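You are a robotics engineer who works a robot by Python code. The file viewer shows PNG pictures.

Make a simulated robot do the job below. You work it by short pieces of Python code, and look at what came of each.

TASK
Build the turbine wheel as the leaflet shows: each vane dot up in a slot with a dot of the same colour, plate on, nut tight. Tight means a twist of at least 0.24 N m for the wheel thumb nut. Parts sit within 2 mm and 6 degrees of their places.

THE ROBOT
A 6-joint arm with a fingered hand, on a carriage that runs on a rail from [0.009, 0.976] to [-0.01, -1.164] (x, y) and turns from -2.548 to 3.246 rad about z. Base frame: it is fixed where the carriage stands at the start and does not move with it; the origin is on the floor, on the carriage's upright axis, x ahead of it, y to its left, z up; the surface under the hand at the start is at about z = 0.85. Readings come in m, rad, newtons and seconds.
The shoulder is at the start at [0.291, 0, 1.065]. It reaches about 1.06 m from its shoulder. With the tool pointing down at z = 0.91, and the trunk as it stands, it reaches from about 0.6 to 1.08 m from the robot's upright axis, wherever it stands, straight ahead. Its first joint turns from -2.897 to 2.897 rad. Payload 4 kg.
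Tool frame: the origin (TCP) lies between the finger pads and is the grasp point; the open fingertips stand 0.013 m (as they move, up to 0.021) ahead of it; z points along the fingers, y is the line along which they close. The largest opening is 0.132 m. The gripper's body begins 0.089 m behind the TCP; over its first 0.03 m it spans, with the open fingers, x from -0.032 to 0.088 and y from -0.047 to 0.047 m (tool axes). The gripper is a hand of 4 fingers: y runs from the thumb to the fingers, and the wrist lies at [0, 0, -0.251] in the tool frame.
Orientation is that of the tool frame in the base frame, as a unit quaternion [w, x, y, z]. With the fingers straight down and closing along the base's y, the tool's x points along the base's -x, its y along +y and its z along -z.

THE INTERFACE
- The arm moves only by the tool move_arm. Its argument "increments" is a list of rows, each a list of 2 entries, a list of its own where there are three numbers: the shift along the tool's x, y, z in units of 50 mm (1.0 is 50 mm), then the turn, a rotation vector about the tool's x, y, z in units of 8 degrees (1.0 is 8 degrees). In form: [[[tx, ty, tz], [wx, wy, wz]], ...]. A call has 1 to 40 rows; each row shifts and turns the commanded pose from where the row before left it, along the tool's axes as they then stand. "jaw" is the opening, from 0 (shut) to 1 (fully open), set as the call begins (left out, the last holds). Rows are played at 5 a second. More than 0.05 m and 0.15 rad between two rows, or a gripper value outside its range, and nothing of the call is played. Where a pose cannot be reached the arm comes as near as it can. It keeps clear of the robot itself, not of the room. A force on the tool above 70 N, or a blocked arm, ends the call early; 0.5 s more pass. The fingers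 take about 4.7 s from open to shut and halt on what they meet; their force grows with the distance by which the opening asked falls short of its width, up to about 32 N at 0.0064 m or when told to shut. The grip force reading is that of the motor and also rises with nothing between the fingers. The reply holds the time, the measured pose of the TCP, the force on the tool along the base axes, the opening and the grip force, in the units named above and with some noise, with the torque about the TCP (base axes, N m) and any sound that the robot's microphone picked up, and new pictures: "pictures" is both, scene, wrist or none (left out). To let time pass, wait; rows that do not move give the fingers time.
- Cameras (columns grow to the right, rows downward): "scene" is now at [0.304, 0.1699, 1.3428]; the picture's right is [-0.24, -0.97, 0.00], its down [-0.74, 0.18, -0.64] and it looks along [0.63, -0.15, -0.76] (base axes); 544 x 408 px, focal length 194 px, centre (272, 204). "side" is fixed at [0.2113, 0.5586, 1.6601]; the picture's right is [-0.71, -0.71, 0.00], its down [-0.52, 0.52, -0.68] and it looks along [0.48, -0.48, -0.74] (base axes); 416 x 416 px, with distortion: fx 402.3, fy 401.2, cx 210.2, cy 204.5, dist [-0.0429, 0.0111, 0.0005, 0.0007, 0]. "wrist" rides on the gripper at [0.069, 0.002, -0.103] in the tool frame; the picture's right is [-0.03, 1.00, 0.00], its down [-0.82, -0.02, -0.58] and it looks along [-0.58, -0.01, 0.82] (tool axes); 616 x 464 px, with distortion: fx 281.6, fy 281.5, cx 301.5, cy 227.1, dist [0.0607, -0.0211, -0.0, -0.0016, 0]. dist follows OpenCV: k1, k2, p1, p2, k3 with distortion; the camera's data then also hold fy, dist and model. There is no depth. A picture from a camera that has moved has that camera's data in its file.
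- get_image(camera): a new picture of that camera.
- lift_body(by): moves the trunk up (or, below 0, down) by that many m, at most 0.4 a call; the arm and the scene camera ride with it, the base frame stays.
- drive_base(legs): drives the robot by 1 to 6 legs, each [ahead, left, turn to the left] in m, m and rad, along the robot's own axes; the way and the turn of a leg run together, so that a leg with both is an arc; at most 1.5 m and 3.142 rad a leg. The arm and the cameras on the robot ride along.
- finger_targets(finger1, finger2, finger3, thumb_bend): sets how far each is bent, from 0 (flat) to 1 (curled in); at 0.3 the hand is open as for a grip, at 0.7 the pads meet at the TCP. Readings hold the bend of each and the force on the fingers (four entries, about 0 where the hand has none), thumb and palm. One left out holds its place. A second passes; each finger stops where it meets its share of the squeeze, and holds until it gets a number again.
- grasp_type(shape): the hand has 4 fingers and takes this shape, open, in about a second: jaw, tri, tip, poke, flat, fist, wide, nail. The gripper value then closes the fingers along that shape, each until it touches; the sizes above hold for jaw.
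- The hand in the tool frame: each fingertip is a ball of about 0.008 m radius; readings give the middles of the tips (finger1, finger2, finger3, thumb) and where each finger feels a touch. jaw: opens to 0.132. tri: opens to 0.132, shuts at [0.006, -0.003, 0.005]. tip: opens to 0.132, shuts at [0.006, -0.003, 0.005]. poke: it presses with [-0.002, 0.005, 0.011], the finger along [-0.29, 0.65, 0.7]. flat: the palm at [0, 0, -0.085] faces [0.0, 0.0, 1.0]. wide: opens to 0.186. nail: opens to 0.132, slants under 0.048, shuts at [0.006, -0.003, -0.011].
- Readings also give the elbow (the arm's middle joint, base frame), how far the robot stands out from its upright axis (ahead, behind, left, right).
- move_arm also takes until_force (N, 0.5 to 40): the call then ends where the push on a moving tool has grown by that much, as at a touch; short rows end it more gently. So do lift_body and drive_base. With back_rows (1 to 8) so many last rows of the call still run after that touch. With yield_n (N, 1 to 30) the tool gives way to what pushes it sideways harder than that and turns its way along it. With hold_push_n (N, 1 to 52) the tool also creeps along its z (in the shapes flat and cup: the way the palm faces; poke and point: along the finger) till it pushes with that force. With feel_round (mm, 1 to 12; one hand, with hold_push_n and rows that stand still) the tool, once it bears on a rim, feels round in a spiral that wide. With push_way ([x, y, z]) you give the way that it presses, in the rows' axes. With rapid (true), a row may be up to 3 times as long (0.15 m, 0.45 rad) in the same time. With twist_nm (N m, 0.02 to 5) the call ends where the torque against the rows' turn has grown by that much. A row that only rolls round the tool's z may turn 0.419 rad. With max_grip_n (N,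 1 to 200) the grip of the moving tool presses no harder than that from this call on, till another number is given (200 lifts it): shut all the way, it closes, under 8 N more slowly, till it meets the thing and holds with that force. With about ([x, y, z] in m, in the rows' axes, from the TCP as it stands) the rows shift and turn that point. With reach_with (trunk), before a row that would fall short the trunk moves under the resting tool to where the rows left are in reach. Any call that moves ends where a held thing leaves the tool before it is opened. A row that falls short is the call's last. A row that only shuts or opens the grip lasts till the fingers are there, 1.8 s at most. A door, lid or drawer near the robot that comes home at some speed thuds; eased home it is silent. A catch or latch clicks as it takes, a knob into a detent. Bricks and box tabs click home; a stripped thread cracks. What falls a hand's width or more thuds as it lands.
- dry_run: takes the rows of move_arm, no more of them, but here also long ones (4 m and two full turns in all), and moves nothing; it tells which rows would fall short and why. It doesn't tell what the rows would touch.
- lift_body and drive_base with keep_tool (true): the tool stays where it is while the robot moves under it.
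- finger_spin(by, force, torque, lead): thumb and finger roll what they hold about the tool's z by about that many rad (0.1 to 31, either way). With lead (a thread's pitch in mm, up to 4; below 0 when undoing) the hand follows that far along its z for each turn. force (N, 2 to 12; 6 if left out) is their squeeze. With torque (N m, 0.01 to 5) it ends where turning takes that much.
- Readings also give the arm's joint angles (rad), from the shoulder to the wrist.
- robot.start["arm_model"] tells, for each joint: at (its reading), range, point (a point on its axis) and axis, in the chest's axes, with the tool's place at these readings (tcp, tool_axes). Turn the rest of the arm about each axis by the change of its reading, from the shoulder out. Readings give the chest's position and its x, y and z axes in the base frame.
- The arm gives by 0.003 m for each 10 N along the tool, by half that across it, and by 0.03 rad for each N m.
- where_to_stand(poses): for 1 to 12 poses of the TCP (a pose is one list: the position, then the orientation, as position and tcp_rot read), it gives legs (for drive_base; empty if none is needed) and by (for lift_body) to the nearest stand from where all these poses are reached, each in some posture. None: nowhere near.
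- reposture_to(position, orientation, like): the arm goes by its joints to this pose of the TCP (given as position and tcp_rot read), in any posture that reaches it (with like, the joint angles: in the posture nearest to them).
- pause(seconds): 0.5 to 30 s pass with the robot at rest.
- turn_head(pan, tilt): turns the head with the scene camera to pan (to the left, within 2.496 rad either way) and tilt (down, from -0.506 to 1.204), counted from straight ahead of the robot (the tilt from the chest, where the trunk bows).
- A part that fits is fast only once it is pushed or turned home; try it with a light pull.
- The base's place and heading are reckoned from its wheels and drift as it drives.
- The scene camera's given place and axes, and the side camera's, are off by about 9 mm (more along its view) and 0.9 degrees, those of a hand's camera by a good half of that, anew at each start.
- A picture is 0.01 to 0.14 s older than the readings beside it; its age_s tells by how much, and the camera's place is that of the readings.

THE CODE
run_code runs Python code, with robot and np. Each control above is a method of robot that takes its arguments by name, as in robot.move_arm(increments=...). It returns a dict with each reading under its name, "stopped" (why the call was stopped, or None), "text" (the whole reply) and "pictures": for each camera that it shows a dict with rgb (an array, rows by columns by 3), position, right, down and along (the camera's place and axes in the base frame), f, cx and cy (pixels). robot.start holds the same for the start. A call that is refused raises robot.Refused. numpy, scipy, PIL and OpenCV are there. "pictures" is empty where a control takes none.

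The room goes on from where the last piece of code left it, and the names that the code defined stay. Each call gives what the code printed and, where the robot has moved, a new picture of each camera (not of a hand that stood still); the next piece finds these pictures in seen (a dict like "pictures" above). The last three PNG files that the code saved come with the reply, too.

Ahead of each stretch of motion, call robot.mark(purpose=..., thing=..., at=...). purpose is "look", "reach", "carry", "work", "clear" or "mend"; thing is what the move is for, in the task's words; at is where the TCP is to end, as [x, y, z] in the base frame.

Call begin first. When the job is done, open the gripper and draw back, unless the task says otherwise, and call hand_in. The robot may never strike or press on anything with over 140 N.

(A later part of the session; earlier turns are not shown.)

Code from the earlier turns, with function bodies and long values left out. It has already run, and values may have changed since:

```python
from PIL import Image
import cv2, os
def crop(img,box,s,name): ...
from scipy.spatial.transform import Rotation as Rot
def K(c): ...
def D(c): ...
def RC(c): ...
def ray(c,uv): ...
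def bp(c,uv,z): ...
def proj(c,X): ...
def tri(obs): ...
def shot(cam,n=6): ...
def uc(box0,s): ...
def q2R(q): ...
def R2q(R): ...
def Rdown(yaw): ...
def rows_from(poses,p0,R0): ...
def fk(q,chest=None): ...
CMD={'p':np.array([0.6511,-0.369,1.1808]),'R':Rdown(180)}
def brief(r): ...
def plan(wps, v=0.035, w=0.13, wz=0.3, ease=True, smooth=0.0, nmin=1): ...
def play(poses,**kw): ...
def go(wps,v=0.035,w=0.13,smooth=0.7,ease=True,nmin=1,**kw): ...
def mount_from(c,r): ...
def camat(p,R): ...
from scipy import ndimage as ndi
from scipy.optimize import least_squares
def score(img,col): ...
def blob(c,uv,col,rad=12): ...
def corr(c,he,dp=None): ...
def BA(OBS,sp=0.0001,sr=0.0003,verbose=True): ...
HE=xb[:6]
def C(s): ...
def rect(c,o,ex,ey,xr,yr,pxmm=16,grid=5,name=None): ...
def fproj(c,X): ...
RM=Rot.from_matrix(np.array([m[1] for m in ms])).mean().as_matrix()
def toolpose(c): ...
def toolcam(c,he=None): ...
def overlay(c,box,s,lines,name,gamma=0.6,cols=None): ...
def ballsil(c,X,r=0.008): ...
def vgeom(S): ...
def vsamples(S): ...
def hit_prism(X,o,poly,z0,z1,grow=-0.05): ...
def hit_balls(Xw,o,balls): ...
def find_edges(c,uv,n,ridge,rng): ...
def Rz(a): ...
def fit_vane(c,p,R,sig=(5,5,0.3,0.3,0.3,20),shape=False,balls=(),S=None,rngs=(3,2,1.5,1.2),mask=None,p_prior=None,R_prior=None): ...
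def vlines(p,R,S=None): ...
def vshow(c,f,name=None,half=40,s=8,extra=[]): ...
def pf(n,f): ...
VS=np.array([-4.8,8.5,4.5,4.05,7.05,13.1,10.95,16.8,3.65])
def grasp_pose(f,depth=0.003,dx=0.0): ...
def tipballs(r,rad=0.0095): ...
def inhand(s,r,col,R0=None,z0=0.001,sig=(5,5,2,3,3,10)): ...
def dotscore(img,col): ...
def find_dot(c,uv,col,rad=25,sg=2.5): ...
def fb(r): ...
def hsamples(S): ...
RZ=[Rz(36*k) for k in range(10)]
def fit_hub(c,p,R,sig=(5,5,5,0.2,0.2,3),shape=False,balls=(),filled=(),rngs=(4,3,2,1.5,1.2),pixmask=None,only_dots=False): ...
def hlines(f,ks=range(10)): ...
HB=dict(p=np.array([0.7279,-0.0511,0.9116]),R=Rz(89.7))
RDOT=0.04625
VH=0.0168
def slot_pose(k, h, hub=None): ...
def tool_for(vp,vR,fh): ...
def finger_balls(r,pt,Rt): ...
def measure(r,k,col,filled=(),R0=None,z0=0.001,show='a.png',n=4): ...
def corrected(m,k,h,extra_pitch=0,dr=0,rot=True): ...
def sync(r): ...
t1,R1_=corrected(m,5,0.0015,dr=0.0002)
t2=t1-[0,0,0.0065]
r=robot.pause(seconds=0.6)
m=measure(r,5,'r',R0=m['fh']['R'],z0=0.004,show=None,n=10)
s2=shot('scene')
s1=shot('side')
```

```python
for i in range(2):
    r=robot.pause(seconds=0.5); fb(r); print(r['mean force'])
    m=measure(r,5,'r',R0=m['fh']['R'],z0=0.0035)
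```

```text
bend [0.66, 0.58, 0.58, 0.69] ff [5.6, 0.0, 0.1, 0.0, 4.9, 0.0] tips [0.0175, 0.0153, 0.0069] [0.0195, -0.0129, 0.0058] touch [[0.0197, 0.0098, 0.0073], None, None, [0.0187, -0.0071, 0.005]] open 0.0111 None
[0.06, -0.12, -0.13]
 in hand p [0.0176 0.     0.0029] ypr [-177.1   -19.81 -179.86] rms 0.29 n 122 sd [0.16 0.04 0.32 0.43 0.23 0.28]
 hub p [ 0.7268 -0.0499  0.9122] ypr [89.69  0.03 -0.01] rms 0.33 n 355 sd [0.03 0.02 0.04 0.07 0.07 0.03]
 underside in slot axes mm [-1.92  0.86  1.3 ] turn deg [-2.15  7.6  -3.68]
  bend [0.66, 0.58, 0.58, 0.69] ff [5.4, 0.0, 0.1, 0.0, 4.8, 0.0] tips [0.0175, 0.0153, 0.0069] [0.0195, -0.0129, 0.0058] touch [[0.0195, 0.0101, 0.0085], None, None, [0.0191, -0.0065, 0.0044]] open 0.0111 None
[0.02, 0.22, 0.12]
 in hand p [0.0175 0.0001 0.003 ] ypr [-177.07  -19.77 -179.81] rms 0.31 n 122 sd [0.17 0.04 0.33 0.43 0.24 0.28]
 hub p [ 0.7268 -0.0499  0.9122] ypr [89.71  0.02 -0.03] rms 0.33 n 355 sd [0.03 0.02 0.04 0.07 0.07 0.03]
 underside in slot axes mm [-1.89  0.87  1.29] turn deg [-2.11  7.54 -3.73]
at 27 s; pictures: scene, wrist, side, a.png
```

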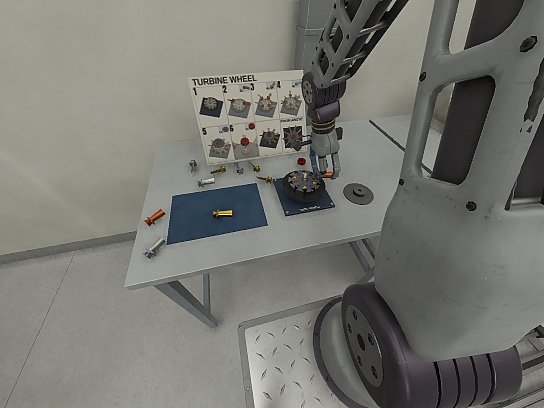

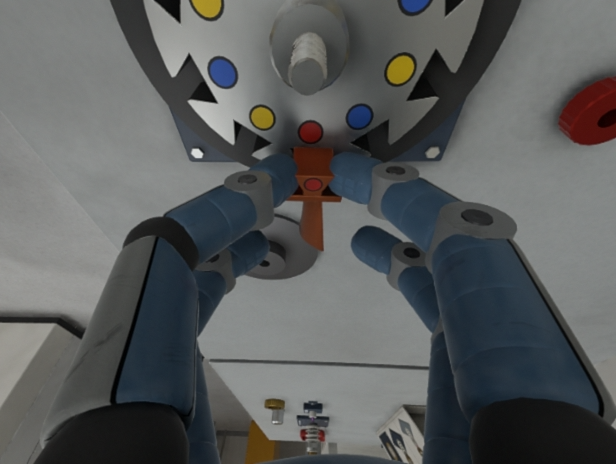

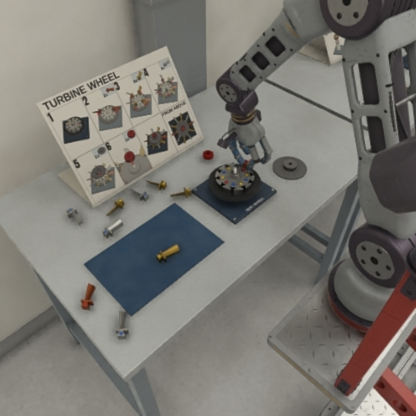

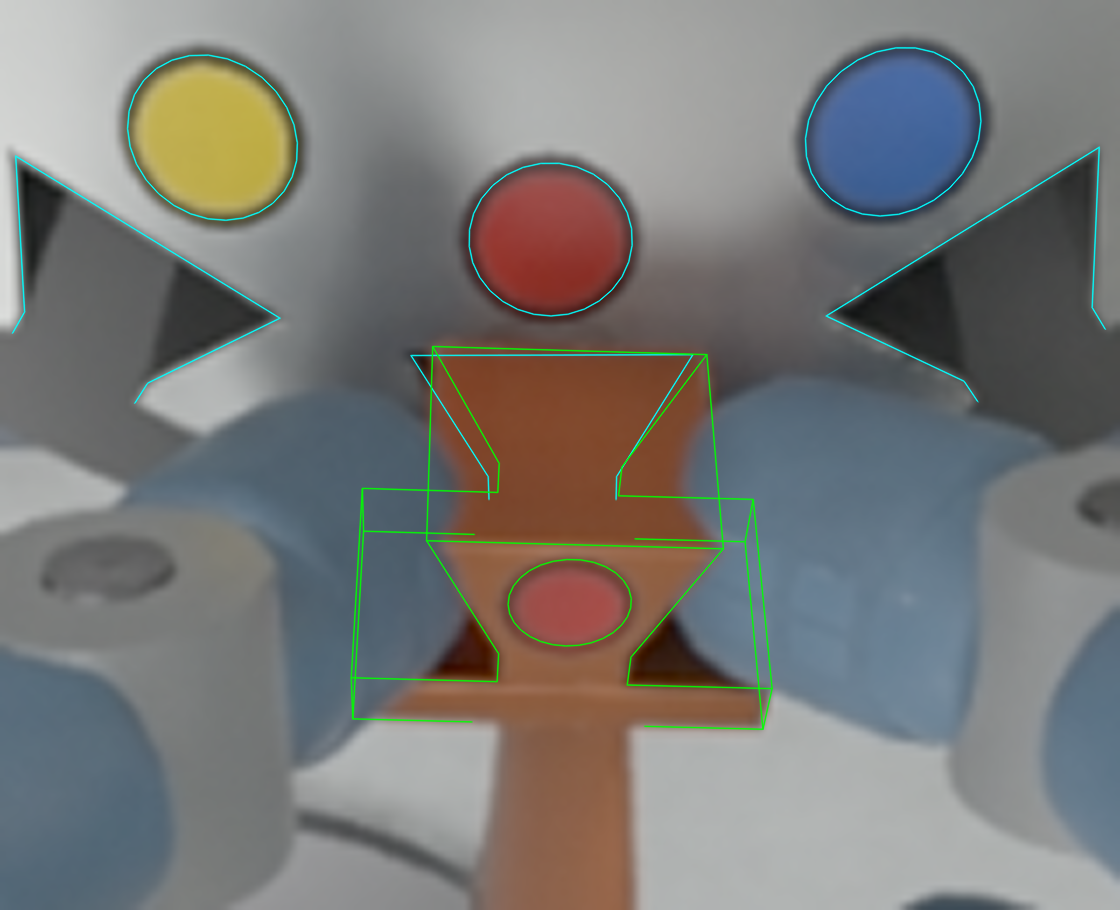

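```python
TRK=[]
def track(m,r):
    h=m['h']; A=HB['R']@h['R'].T; pt=HB['p']+A@(m['pt']+m['Rt']@[0.018,0,0.01]-h['p']); e=pt-(CMD['p']+CMD['R']@[0.018,0,0.01])
    q=ik(CMD['p'],CMD['R'],r['joint angles'],r['chest position']); TRK.append((q,np.array(r['joint angles']),e))
    print(' true-cmd mm',np.round(e*1e3,2),'dq mrad',np.round((np.array(r['joint angles'])-q)*1e3,1),'step',np.round((q-TRK[-2][0])*1e3,1) if len(TRK)>1 else '')
def ik(p,R,q0,chest):
    idx=[0,1,3,4,5,6]; q=np.array(q0,float)
    def res(x):
        q[idx]=x; a,B=fk(q,chest); return np.r_[a-p,0.3*Rot.from_matrix(B@R.T).as_rotvec()]
    q[idx]=least_squares(res,q[idx].copy()).x; return q.copy()
track(m,r)
t1,R1_=corrected(m,5,0.0015)
r=go([(t1+[0,0,0.003],R1_),(t1,R1_)],v=0.0015,w=0.06,ease=False,smooth=0); fb(r)
m=measure(r,5,'r',R0=m['fh']['R'],z0=0.003); track(m,r)
```

```text
true-cmd mm [ 0.52 -1.96 -0.41] dq mrad [-3.   1.3  0.  -7.1  1.   6.9 -3.4] step 
t 28.3 pos [0.729, -0.1123, 0.939] err mm [ 1.2 -1.4  0. ] rot err [ 0.02  0.1  -0.04] F [-0.4, -0.1, -0.2] T [0.03, -0.02, 0.0] open 0.0111 grip 5.2 ff [5.3, 0.1, 0.1, 0.0, 4.9, 0.0] q [0.065, 0.344, 0.0, 2.15, -0.543, 0.705, 0.321] STOP: None
   extra {'touch': [[0.0186, 0.01, 0.0074], None, None, [0.0187, -0.0072, 0.0062]], "joints allow a turn about the tool's z of": [2.618, -3.316]}
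  bend [0.65, 0.58, 0.58, 0.69] ff [5.3, 0.1, 0.1, 0.0, 4.9, 0.0] tips [0.0175, 0.0153, 0.0069] [0.0195, -0.0129, 0.0058] touch [[0.0186, 0.01, 0.0074], None, None, [0.0187, -0.0072, 0.0062]] open 0.0111 None
 in hand p [0.0179 0.     0.0023] ypr [-176.23  -20.91  179.55] rms 0.35 n 130 sd [0.11 0.04 0.23 0.5  0.17 0.26]
 hub p [ 0.7263 -0.0505  0.9131] ypr [89.47  0.14  0.02] rms 0.33 n 348 sd [0.03 0.02 0.03 0.06 0.07 0.04]
 underside in slot axes mm [0.9  0.01 1.61] turn deg [-0.17  1.39 -0.82]
 true-cmd mm [ 0.61 -3.79 -0.85] dq mrad [ 3.1  3.1  0.  -6.5  5.2  5.1 -8.4] step [ -72.2  -18.8    0.    55.4 -224.2  -33.3  200.1]
at 28 s; pictures: scene, wrist, side, a.png
```

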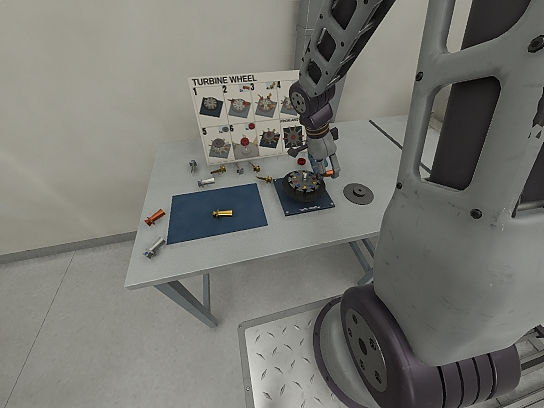

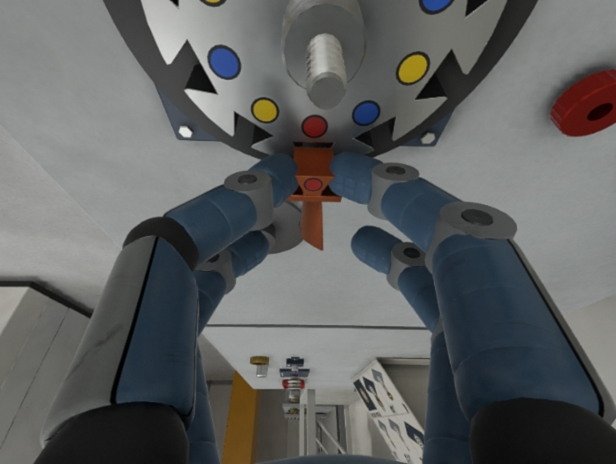

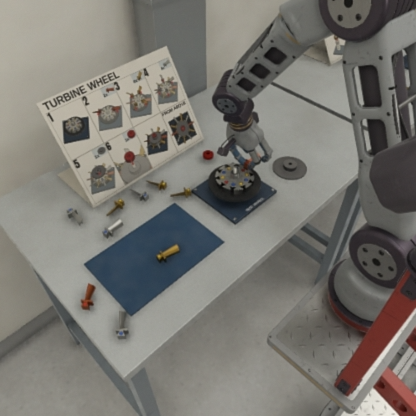

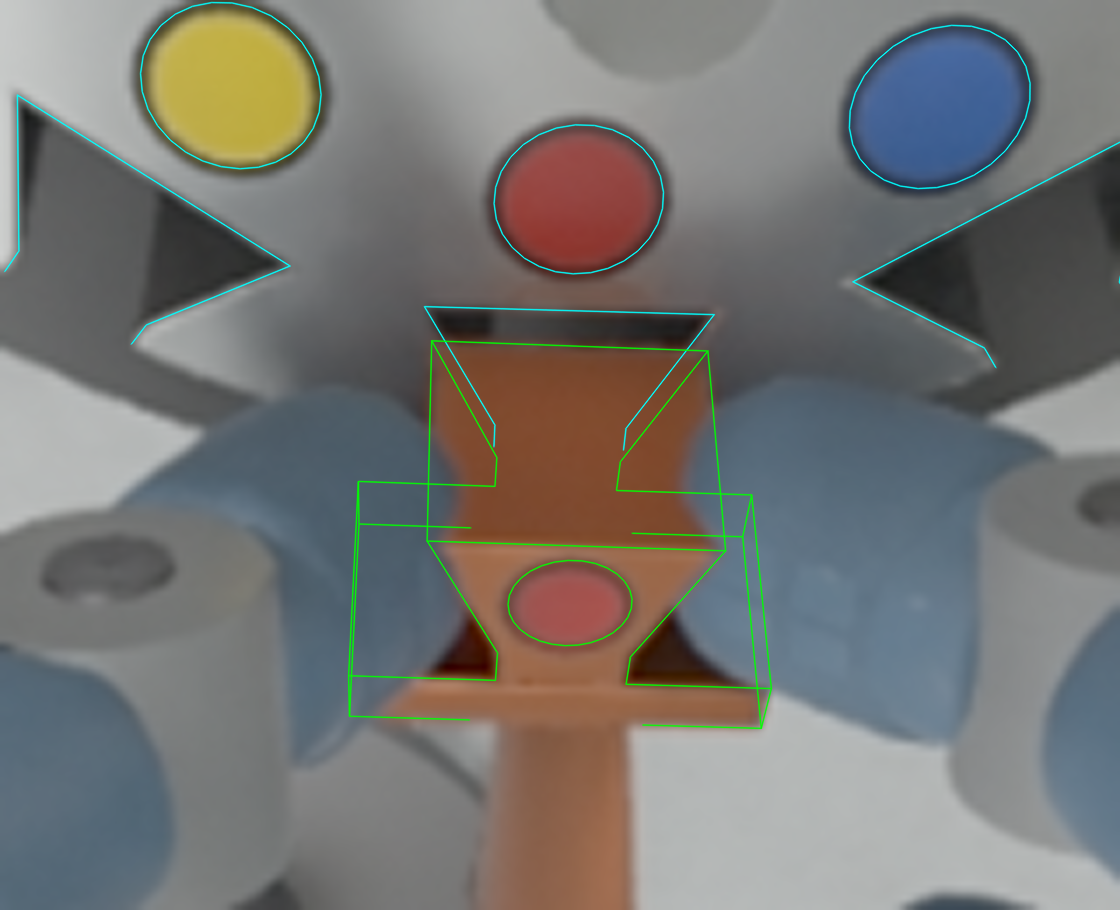

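```python
def nudge(m,dr,dt,dz,**kw):
    return go([(CMD['p']+m['Rs']@np.array([dr,dt,dz])*1e-3,CMD['R'])],v=kw.pop('v',0.001),ease=False,smooth=0,**kw)
r=nudge(m,-1.2,0,-0.9); fb(r)
m=measure(r,5,'r',R0=m['fh']['R'],z0=0.003); track(m,r)
```

```text
t 29.1 pos [0.7286, -0.1107, 0.9385] err mm [ 0.8 -1.   0.4] rot err [ 0.02  0.1  -0.04] F [-1.1, -0.1, -0.8] T [0.02, -0.03, 0.02] open 0.0111 grip 5.8 ff [5.3, 0.1, 0.1, 0.0, 4.9, 0.1] q [0.061, 0.344, 0.0, 2.15, -0.543, 0.705, 0.325] STOP: None
   extra {'touch': [[0.0183, 0.0105, 0.0085], None, None, [0.0192, -0.0071, 0.0056]], "joints allow a turn about the tool's z of": [2.618, -3.316]}
  bend [0.65, 0.58, 0.58, 0.69] ff [5.3, 0.1, 0.1, 0.0, 4.9, 0.1] tips [0.0175, 0.0153, 0.0069] [0.0195, -0.0129, 0.0058] touch [[0.0183, 0.0105, 0.0085], None, None, [0.0192, -0.0071, 0.0056]] open 0.0111 None
 in hand p [ 0.0195  0.0001 -0.0011] ypr [-173.33  -22.14  175.92] rms 0.41 n 122 sd [0.11 0.05 0.22 0.5  0.16 0.24]
 hub p [ 0.7272 -0.0509  0.9131] ypr [89.46  0.12  0.08] rms 0.33 n 346 sd [0.03 0.02 0.03 0.06 0.06 0.04]
 underside in slot axes mm [-3.89 -0.73  4.2 ] turn deg [-2.72  2.69 -3.39]
 true-cmd mm [ 0.61 -3.28  0.  ] dq mrad [ 1.9  1.4  0.  -7.4  6.3  6.6 -8.8] step [-2.7  1.8  0.   0.9 -1.1 -1.4  4.3]
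at 29 s; pictures: scene, wrist, side, a.png
```

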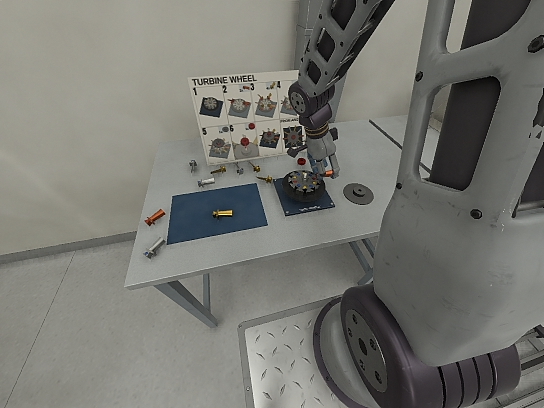

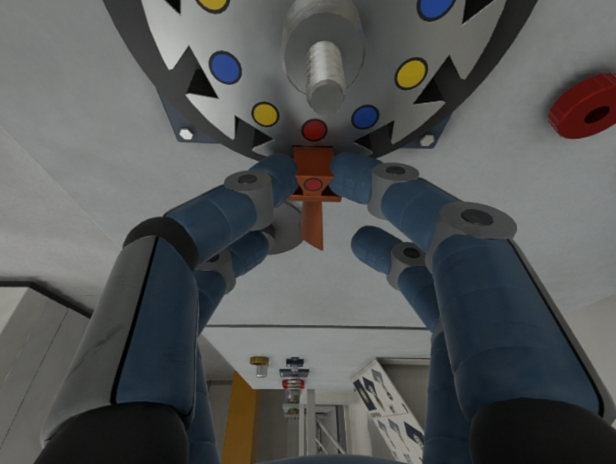

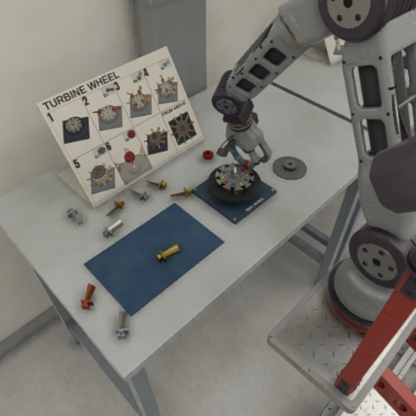

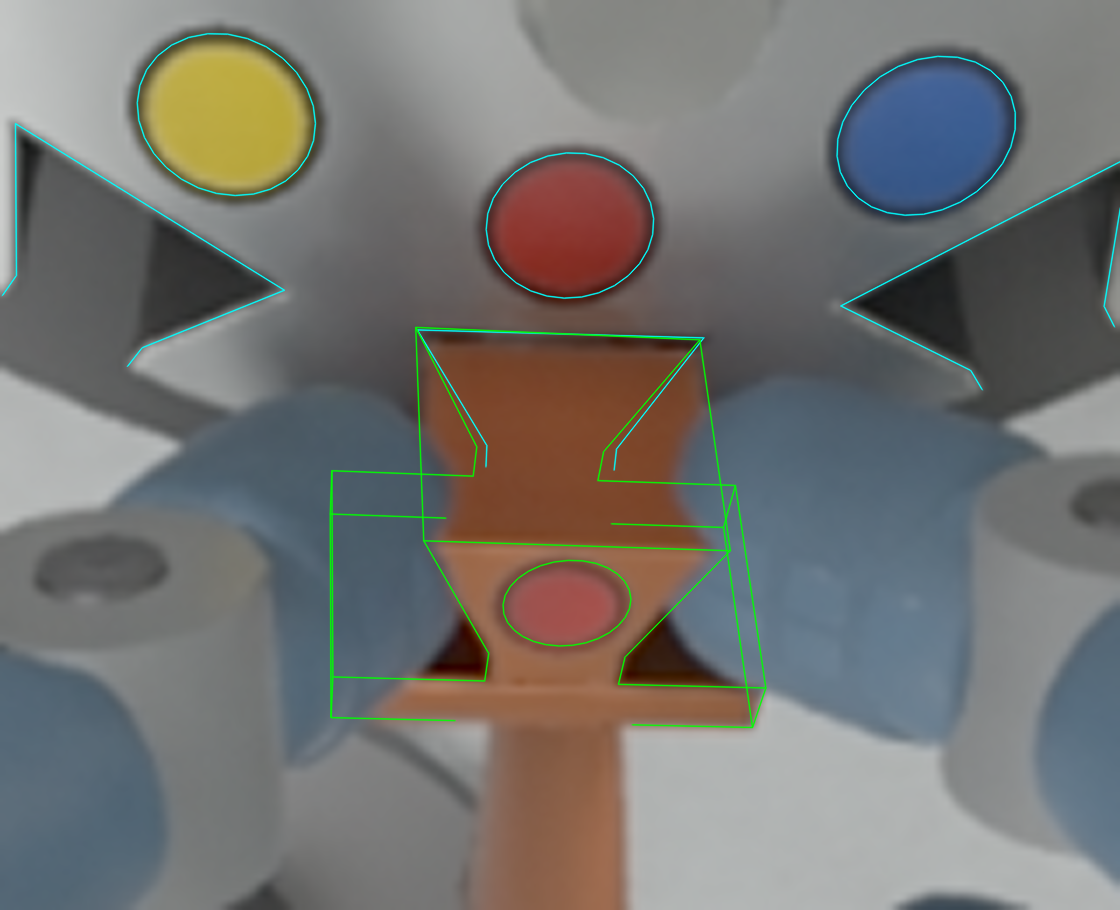

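```python
FH=dict(p=np.array([0.0177,0.0,0.0027]),R=Rot.from_euler('ZYX',[-176.7,-20.2,-180],degrees=True).as_matrix(),S=VS)
def measure2(r,k,fh,filled=(),show='a.png',n=4,s=None):
    s=shot('wrist',n) if s is None else s; c=C(s); pt,Rt=toolpose(s); vp,vR=pt+Rt@fh['p'],Rt@fh['R']
    pm=np.zeros((464,616),np.uint8)
    for pc in vgeom(VS)[0]:
        q=np.array([(*a,z) for a in pc for z in (0,-16.8)]); cv2.fillConvexPoly(pm,cv2.convexHull(np.round(fproj(c,vp+q@vR.T*1e-3)).astype(np.int32)),1)
    pm=ndi.binary_dilation(pm>0,iterations=4)
    h=fit_hub(c,HB['p'].copy(),HB['R'],sig=(3,3,3,0.15,0.15,0.3),balls=finger_balls(r,pt,Rt),filled=filled,pixmask=pm,rngs=(6,4,3,2,1.5,1.2))
    Rs=h['R']@RZ[k]; bot=Rs.T@(vp+vR@[0,0,-VH]-h['p'])-[RDOT,0,0]; rel=np.degrees(Rot.from_matrix(Rs.T@vR).as_rotvec())
    pf(' hub',h); print(' underside in slot axes mm',np.round(bot*1e3,2),'turn deg',np.round(rel,2))
    if show:
        u=fproj(c,vp).astype(int); box=(u[0]-45,u[1]-70,u[0]+45,u[1]+30)
        Image.fromarray(np.hstack([overlay(c,box,8,hlines(h,[k-1,k,k+1])+vlines(vp,vR),None,cols=[(0,255,255)]*6+[(0,255,0)]*99),overlay(c,box,8,[],None)])).save(show)
    return dict(s=s,fh=fh,h=h,bot=bot,rel=rel,Rs=Rs,vp=vp,vR=vR,pt=pt,Rt=Rt)
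m=measure2(r,5,FH)
robot.mark(purpose='carry',thing='first red-dot vane',at=list(map(float,CMD['p']-[0,0,0.006])))
r=nudge(m,0.5,0,-2.6); fb(r)
m=measure2(r,5,FH); track(m,r)
```

```text
hub p [ 0.7272 -0.0509  0.9131] ypr [89.46  0.12  0.08] rms 0.34 n 348 sd [0.03 0.02 0.03 0.06 0.06 0.04]
 underside in slot axes mm [-0.28  0.06  1.21] turn deg [ 0.15  0.63 -0.34]
t 30.2 pos [0.7288, -0.1117, 0.9353] err mm [ 1.  -1.5 -0.2] rot err [ 0.1   0.02 -0.03] F [2.5, 0.6, 0.6] T [0.06, -0.05, -0.04] open 0.0133 grip 2.8 ff [4.5, 0.0, 0.0, 0.0, 1.0, 0.0] q [0.063, 0.347, 0.0, 2.154, -0.548, 0.696, 0.332] STOP: None
   extra {'touch': [[0.0188, 0.0108, 0.0093], None, None, [0.0159, -0.0106, 0.0054]], "joints allow a turn about the tool's z of": [2.618, -3.316]}
  bend [0.66, 0.58, 0.58, 0.66] ff [4.5, 0.0, 0.0, 0.0, 1.0, 0.0] tips [0.0174, 0.0141, 0.0065] [0.0186, -0.0134, 0.0052] touch [[0.0188, 0.0108, 0.0093], None, None, [0.0159, -0.0106, 0.0054]] open 0.0133 None
 hub p [ 0.7277 -0.0499  0.913 ] ypr [89.51  0.17 -0.01] rms 0.35 n 341 sd [0.03 0.02 0.03 0.06 0.06 0.04]
 underside in slot axes mm [ 0.06 -0.22 -1.72] turn deg [ 0.22  0.68 -0.38]
 true-cmd mm [ 0.33 -3.13 -0.33] dq mrad [ 2.7 -0.5  0.  -5.3  5.8  3.6 -6.3] step [ 1.2  4.9  0.   1.8 -4.4 -6.1  4.6]
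at 30 s; pictures: scene, wrist, side, a.png
```

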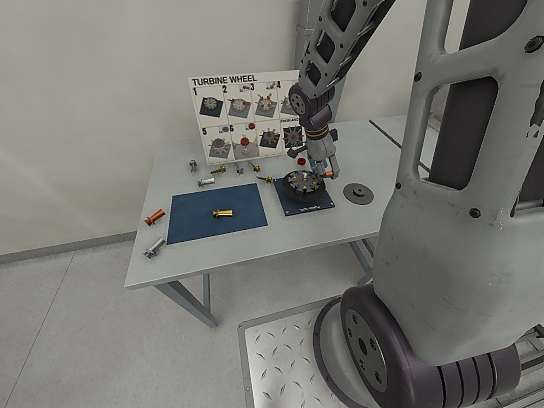

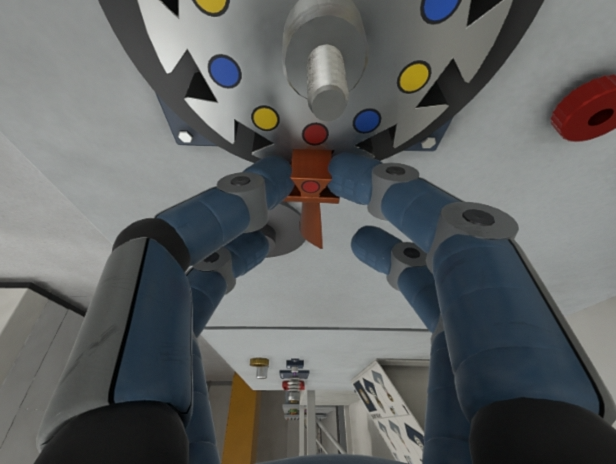

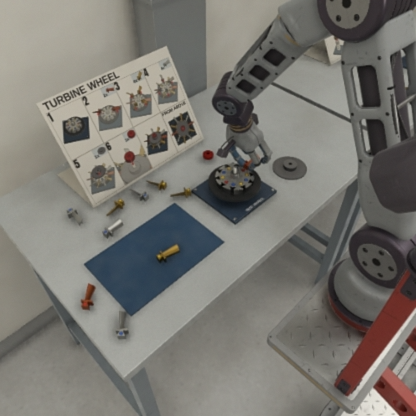

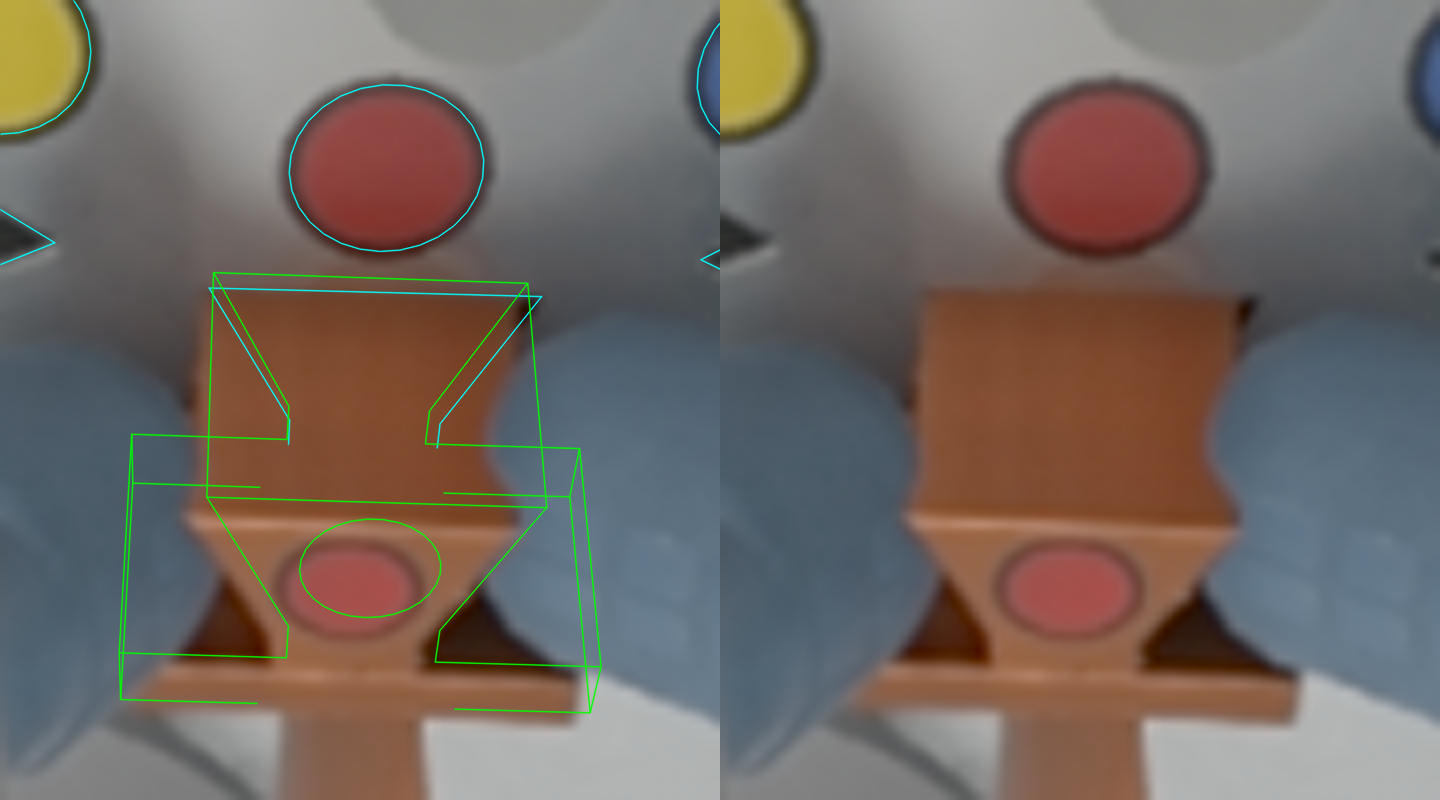

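```python
r=nudge(m,0.0,0.5,-2.5); fb(r)
m=measure2(r,5,FH); track(m,r)
```

```text
t 31.3 pos [0.7291, -0.1114, 0.9343] err mm [ 0.8 -1.2  1.3] rot err [ 0.2  -0.07 -0.09] F [1.4, 1.0, 4.9] T [0.11, -0.07, -0.03] open 0.0122 grip 6.2 ff [9.9, 0.0, 0.0, 0.0, 2.7, 0.0] q [0.063, 0.353, 0.0, 2.152, -0.548, 0.693, 0.332] STOP: None
   extra {'touch': [[0.02, 0.0084, 0.0098], None, None, [0.0182, -0.0109, 0.0061]], "joints allow a turn about the tool's z of": [2.618, -3.316]}
  bend [0.67, 0.58, 0.58, 0.66] ff [9.9, 0.0, 0.0, 0.0, 2.7, 0.0] tips [0.0178, 0.0128, 0.0049] [0.0186, -0.0134, 0.0052] touch [[0.02, 0.0084, 0.0098], None, None, [0.0182, -0.0109, 0.0061]] open 0.0122 None
 hub p [ 0.7275 -0.0496  0.9128] ypr [89.46  0.19  0.05] rms 0.35 n 337 sd [0.03 0.02 0.03 0.06 0.06 0.04]
 underside in slot axes mm [ 0.24  1.16 -3.23] turn deg [ 0.22  0.8  -0.46]
 true-cmd mm [ 1.2  -3.33  0.65] dq mrad [  2.8  -0.4   0.   -7.    9.3   5.4 -11. ] step [-0.1  5.9  0.  -0.3 -3.6 -4.7  4.7]
at 31 s; pictures: scene, wrist, side, a.png
```

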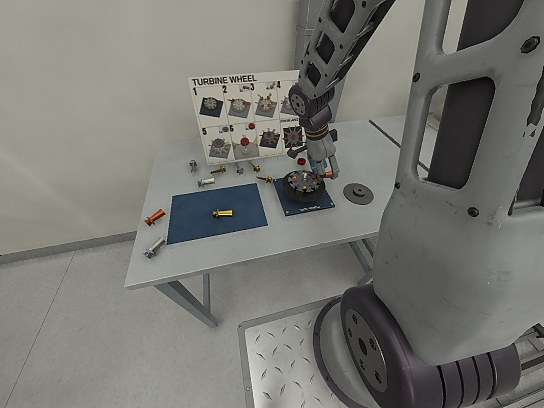

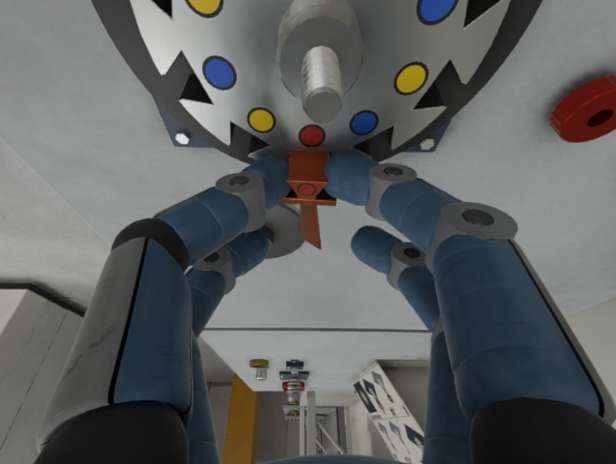

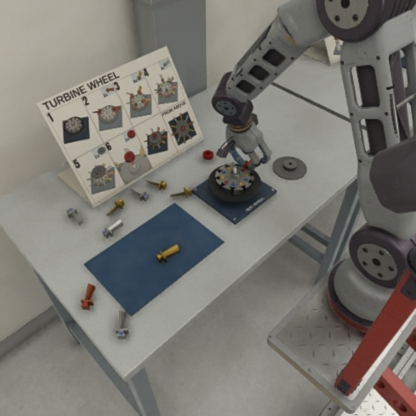

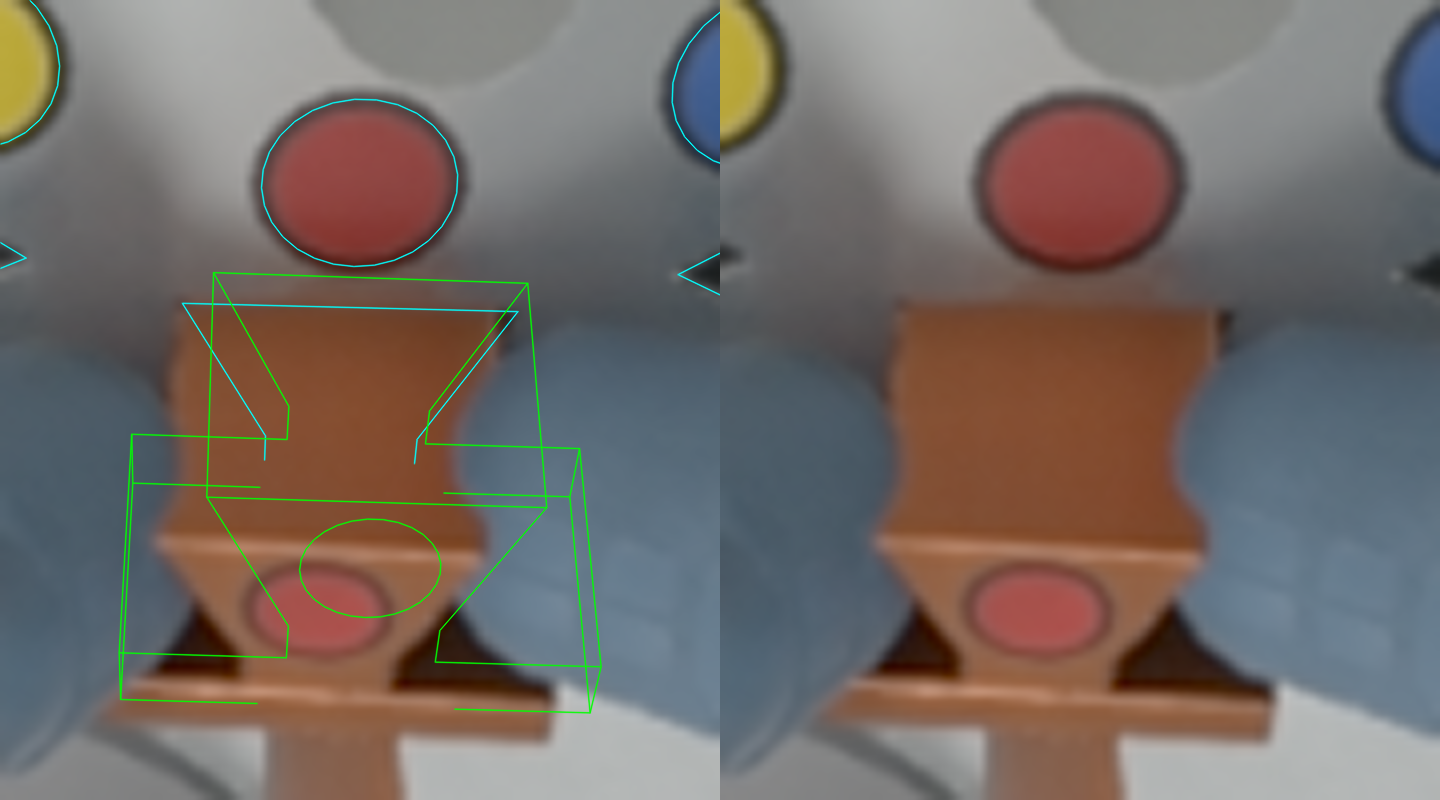

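```python
r=nudge(m,0.0,1.6,0.6); fb(r)
m=measure2(r,5,FH); track(m,r)
```

```text
t 32.1 pos [0.7309, -0.1119, 0.935] err mm [ 1.  -1.7  1.4] rot err [0.27 0.2  0.02] F [-1.4, 0.3, 2.5] T [0.09, -0.01, 0.02] open 0.011 grip 8.0 ff [10.7, 0.0, 0.0, 0.1, 5.6, 0.1] q [0.063, 0.353, 0.0, 2.149, -0.545, 0.698, 0.326] STOP: None
   extra {'touch': [[0.0207, 0.0104, 0.01], None, None, [0.0186, -0.0078, 0.0048]], "joints allow a turn about the tool's z of": [2.618, -3.316]}
  bend [0.67, 0.58, 0.58, 0.68] ff [10.7, 0.0, 0.0, 0.1, 5.6, 0.1] tips [0.0188, 0.0126, 0.006] [0.0191, -0.0131, 0.006] touch [[0.0207, 0.0104, 0.01], None, None, [0.0186, -0.0078, 0.0048]] open 0.011 None
 hub p [ 0.7275 -0.05    0.9123] ypr [89.49  0.15  0.03] rms 0.36 n 339 sd [0.03 0.02 0.03 0.06 0.06 0.04]
 underside in slot axes mm [ 0.37  1.21 -2.53] turn deg [ 0.12  0.76 -0.38]
 true-cmd mm [-0.33 -3.44  0.76] dq mrad [  3.   -2.    0.   -4.8  10.    7.3 -14.2] step [-0.2  1.6  0.  -5.1  2.3  3.  -2.8]
at 32 s; pictures: scene, wrist, side, a.png
```

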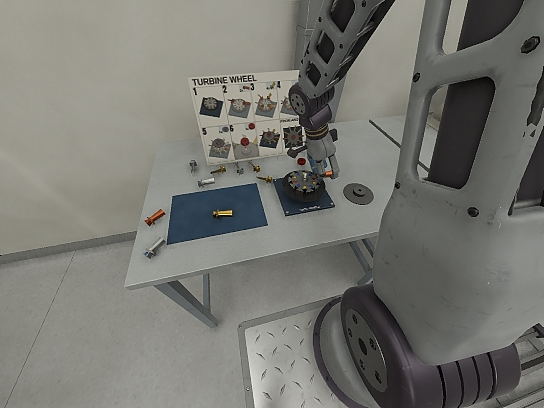

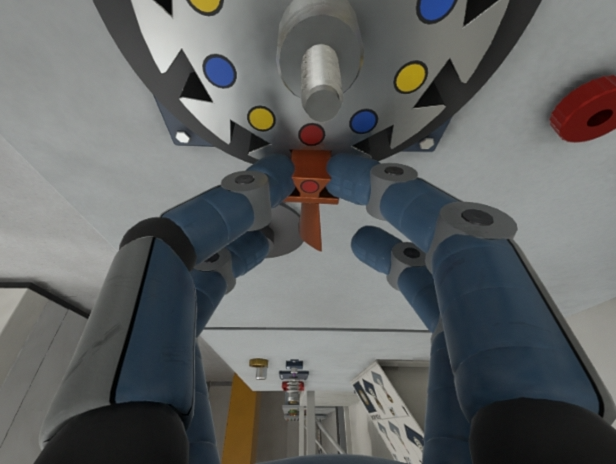

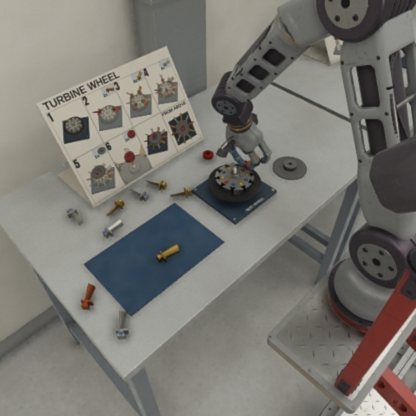

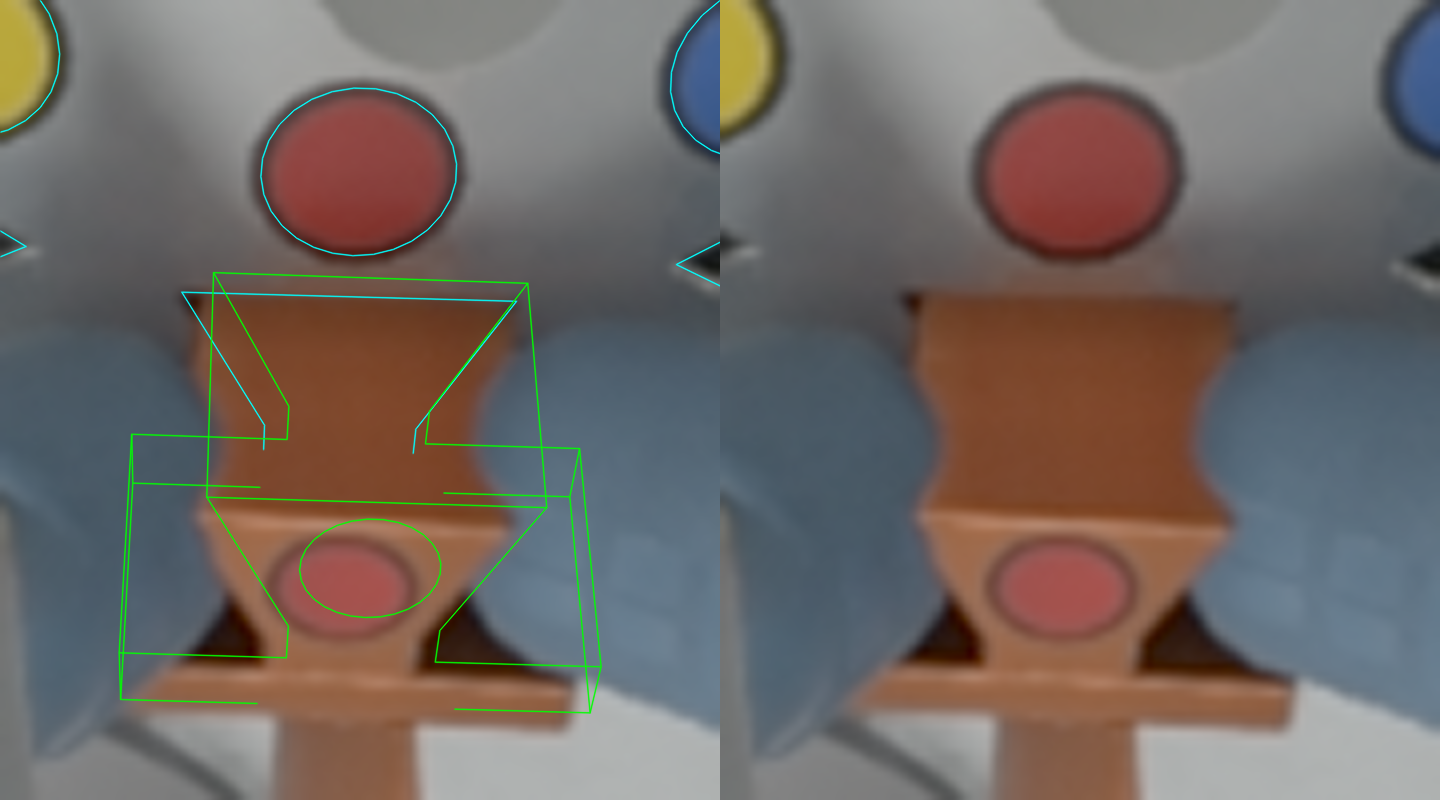

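```python
r=robot.finger_targets(finger1=0.652,thumb_bend=0.652); fb(r); print(r['mean force'],r['position'],[k for k in r if k not in robot.start])
m=measure2(r,5,FH)
```

```text
bend [0.66, 0.58, 0.58, 0.64] ff [4.6, 0.0, 0.0, 0.0, 0.3, 0.0] tips [0.0177, 0.0136, 0.0062] [0.0198, -0.0173, 0.0058] touch [[0.0228, 0.0127, 0.0146], None, None, None] open 0.0176 None
[-0.33, -0.04, 2.65] [0.7312, -0.1109, 0.9356] ['mean force', 'touch']
 hub p [ 0.7258 -0.0498  0.9133] ypr [89.54  0.18  0.  ] rms 0.36 n 340 sd [0.03 0.02 0.03 0.06 0.06 0.04]
 underside in slot axes mm [ 0.1   2.61 -2.21] turn deg [ 0.32  0.72 -0.38]
at 33 s; pictures: scene, wrist, side, a.png
```

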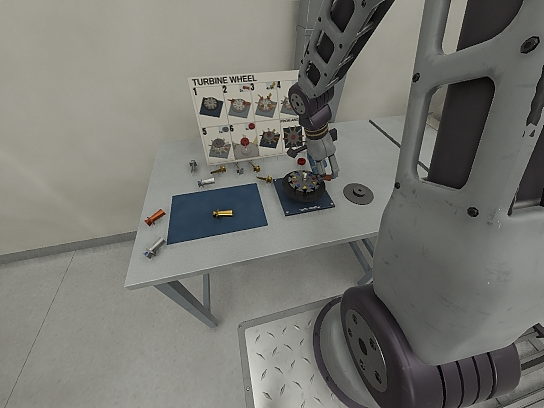

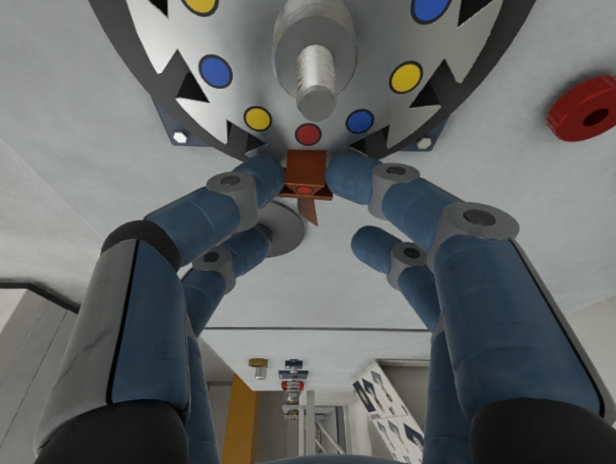

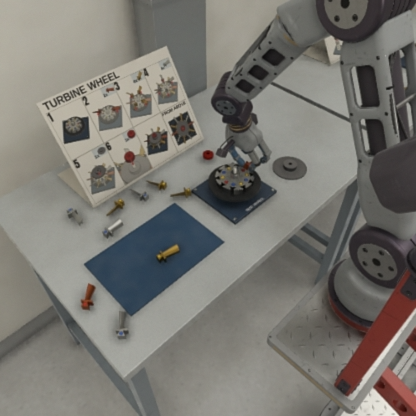

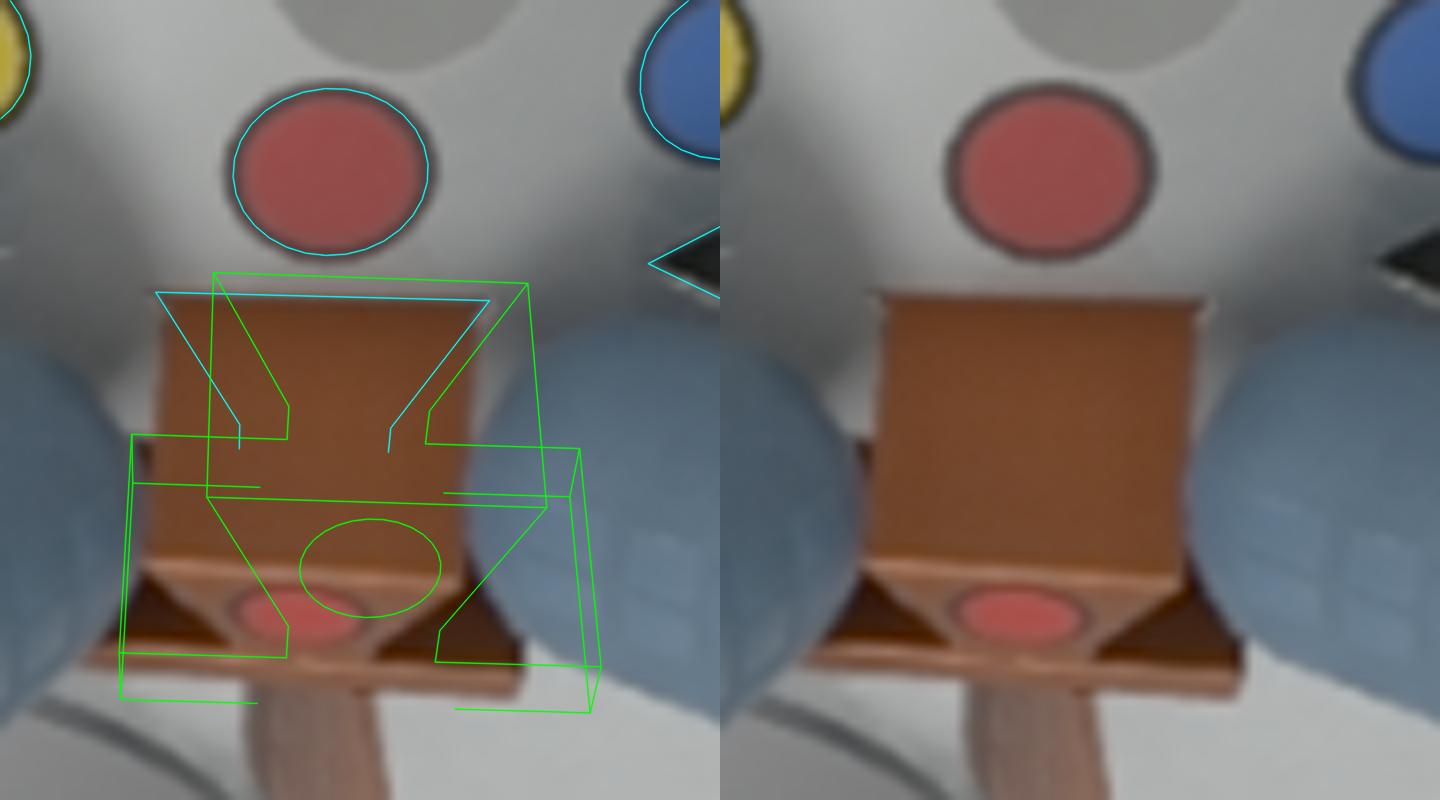

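```python
h=m['h']; tw=m['pt']+m['Rt']@np.array(r['touch'][0]); print('touch height',(h['R'].T@(tw-h['p']))*1e3)
tw=m['pt']+m['Rt']@np.array(r['fingertips'][0]); print('tip height',(m['Rs'].T@(tw-h['p']))*1e3)
DZ=0.0021
HE=HE.copy(); HE[:3]+=RM.T@np.array([0,0.0008,-DZ]); HB['p']=HB['p']+[0,0,DZ]
m=measure2(r,5,FH,show=None,n=8); h=m['h']; c=C(m['s'])
vR=m['Rs']@Rot.from_euler('y',20,degrees=True).as_matrix(); vp=h['p']+m['Rs']@[0.0413,0,-0.0012]+vR@[0.0048,0,VH]
f=fit_vane(c,vp,vR,sig=(1,1,1,2,5,2),balls=[(m['pt']+m['Rt']@np.array(x),0.009) for x in r['fingertips']],mask=lambda X:X[:,2]>-13)
print('back-bottom edge in slot axes',m['Rs'].T@(f['p']+f['R']@[-0.0048,0,-VH]-h['p'])*1e3,'dot',m['Rs'].T@(f['p']-h['p'])*1e3,np.degrees(Rot.from_matrix(m['Rs'].T@f['R']).as_rotvec())); pf('v',f)
vshow(c,f,'a.png',half=50,s=9,extra=hlines(h,[5]))
```

```text
touch height [-45.1198 -14.9854   1.4974]
tip height [47.0771 16.1117 11.1036]
 hub p [ 0.7266 -0.0491  0.9153] ypr [89.53  0.18  0.02] rms 0.36 n 335 sd [0.03 0.02 0.03 0.06 0.06 0.04]
 underside in slot axes mm [ 0.84  1.82 -4.18] turn deg [ 0.34  0.72 -0.37]
back-bottom edge in slot axes [41.1413  0.1169 -1.2884] dot [51.1359 -0.7146 13.0188] [ 2.5655 18.983  -0.9859]
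v p [ 0.7255 -0.1002  0.9284] ypr [-91.06  18.82   2.47] rms 0.40 n 107 sd [0.06 0.42 0.39 0.2  0.41 0.4 ]
at 33 s; pictures: a.png
```

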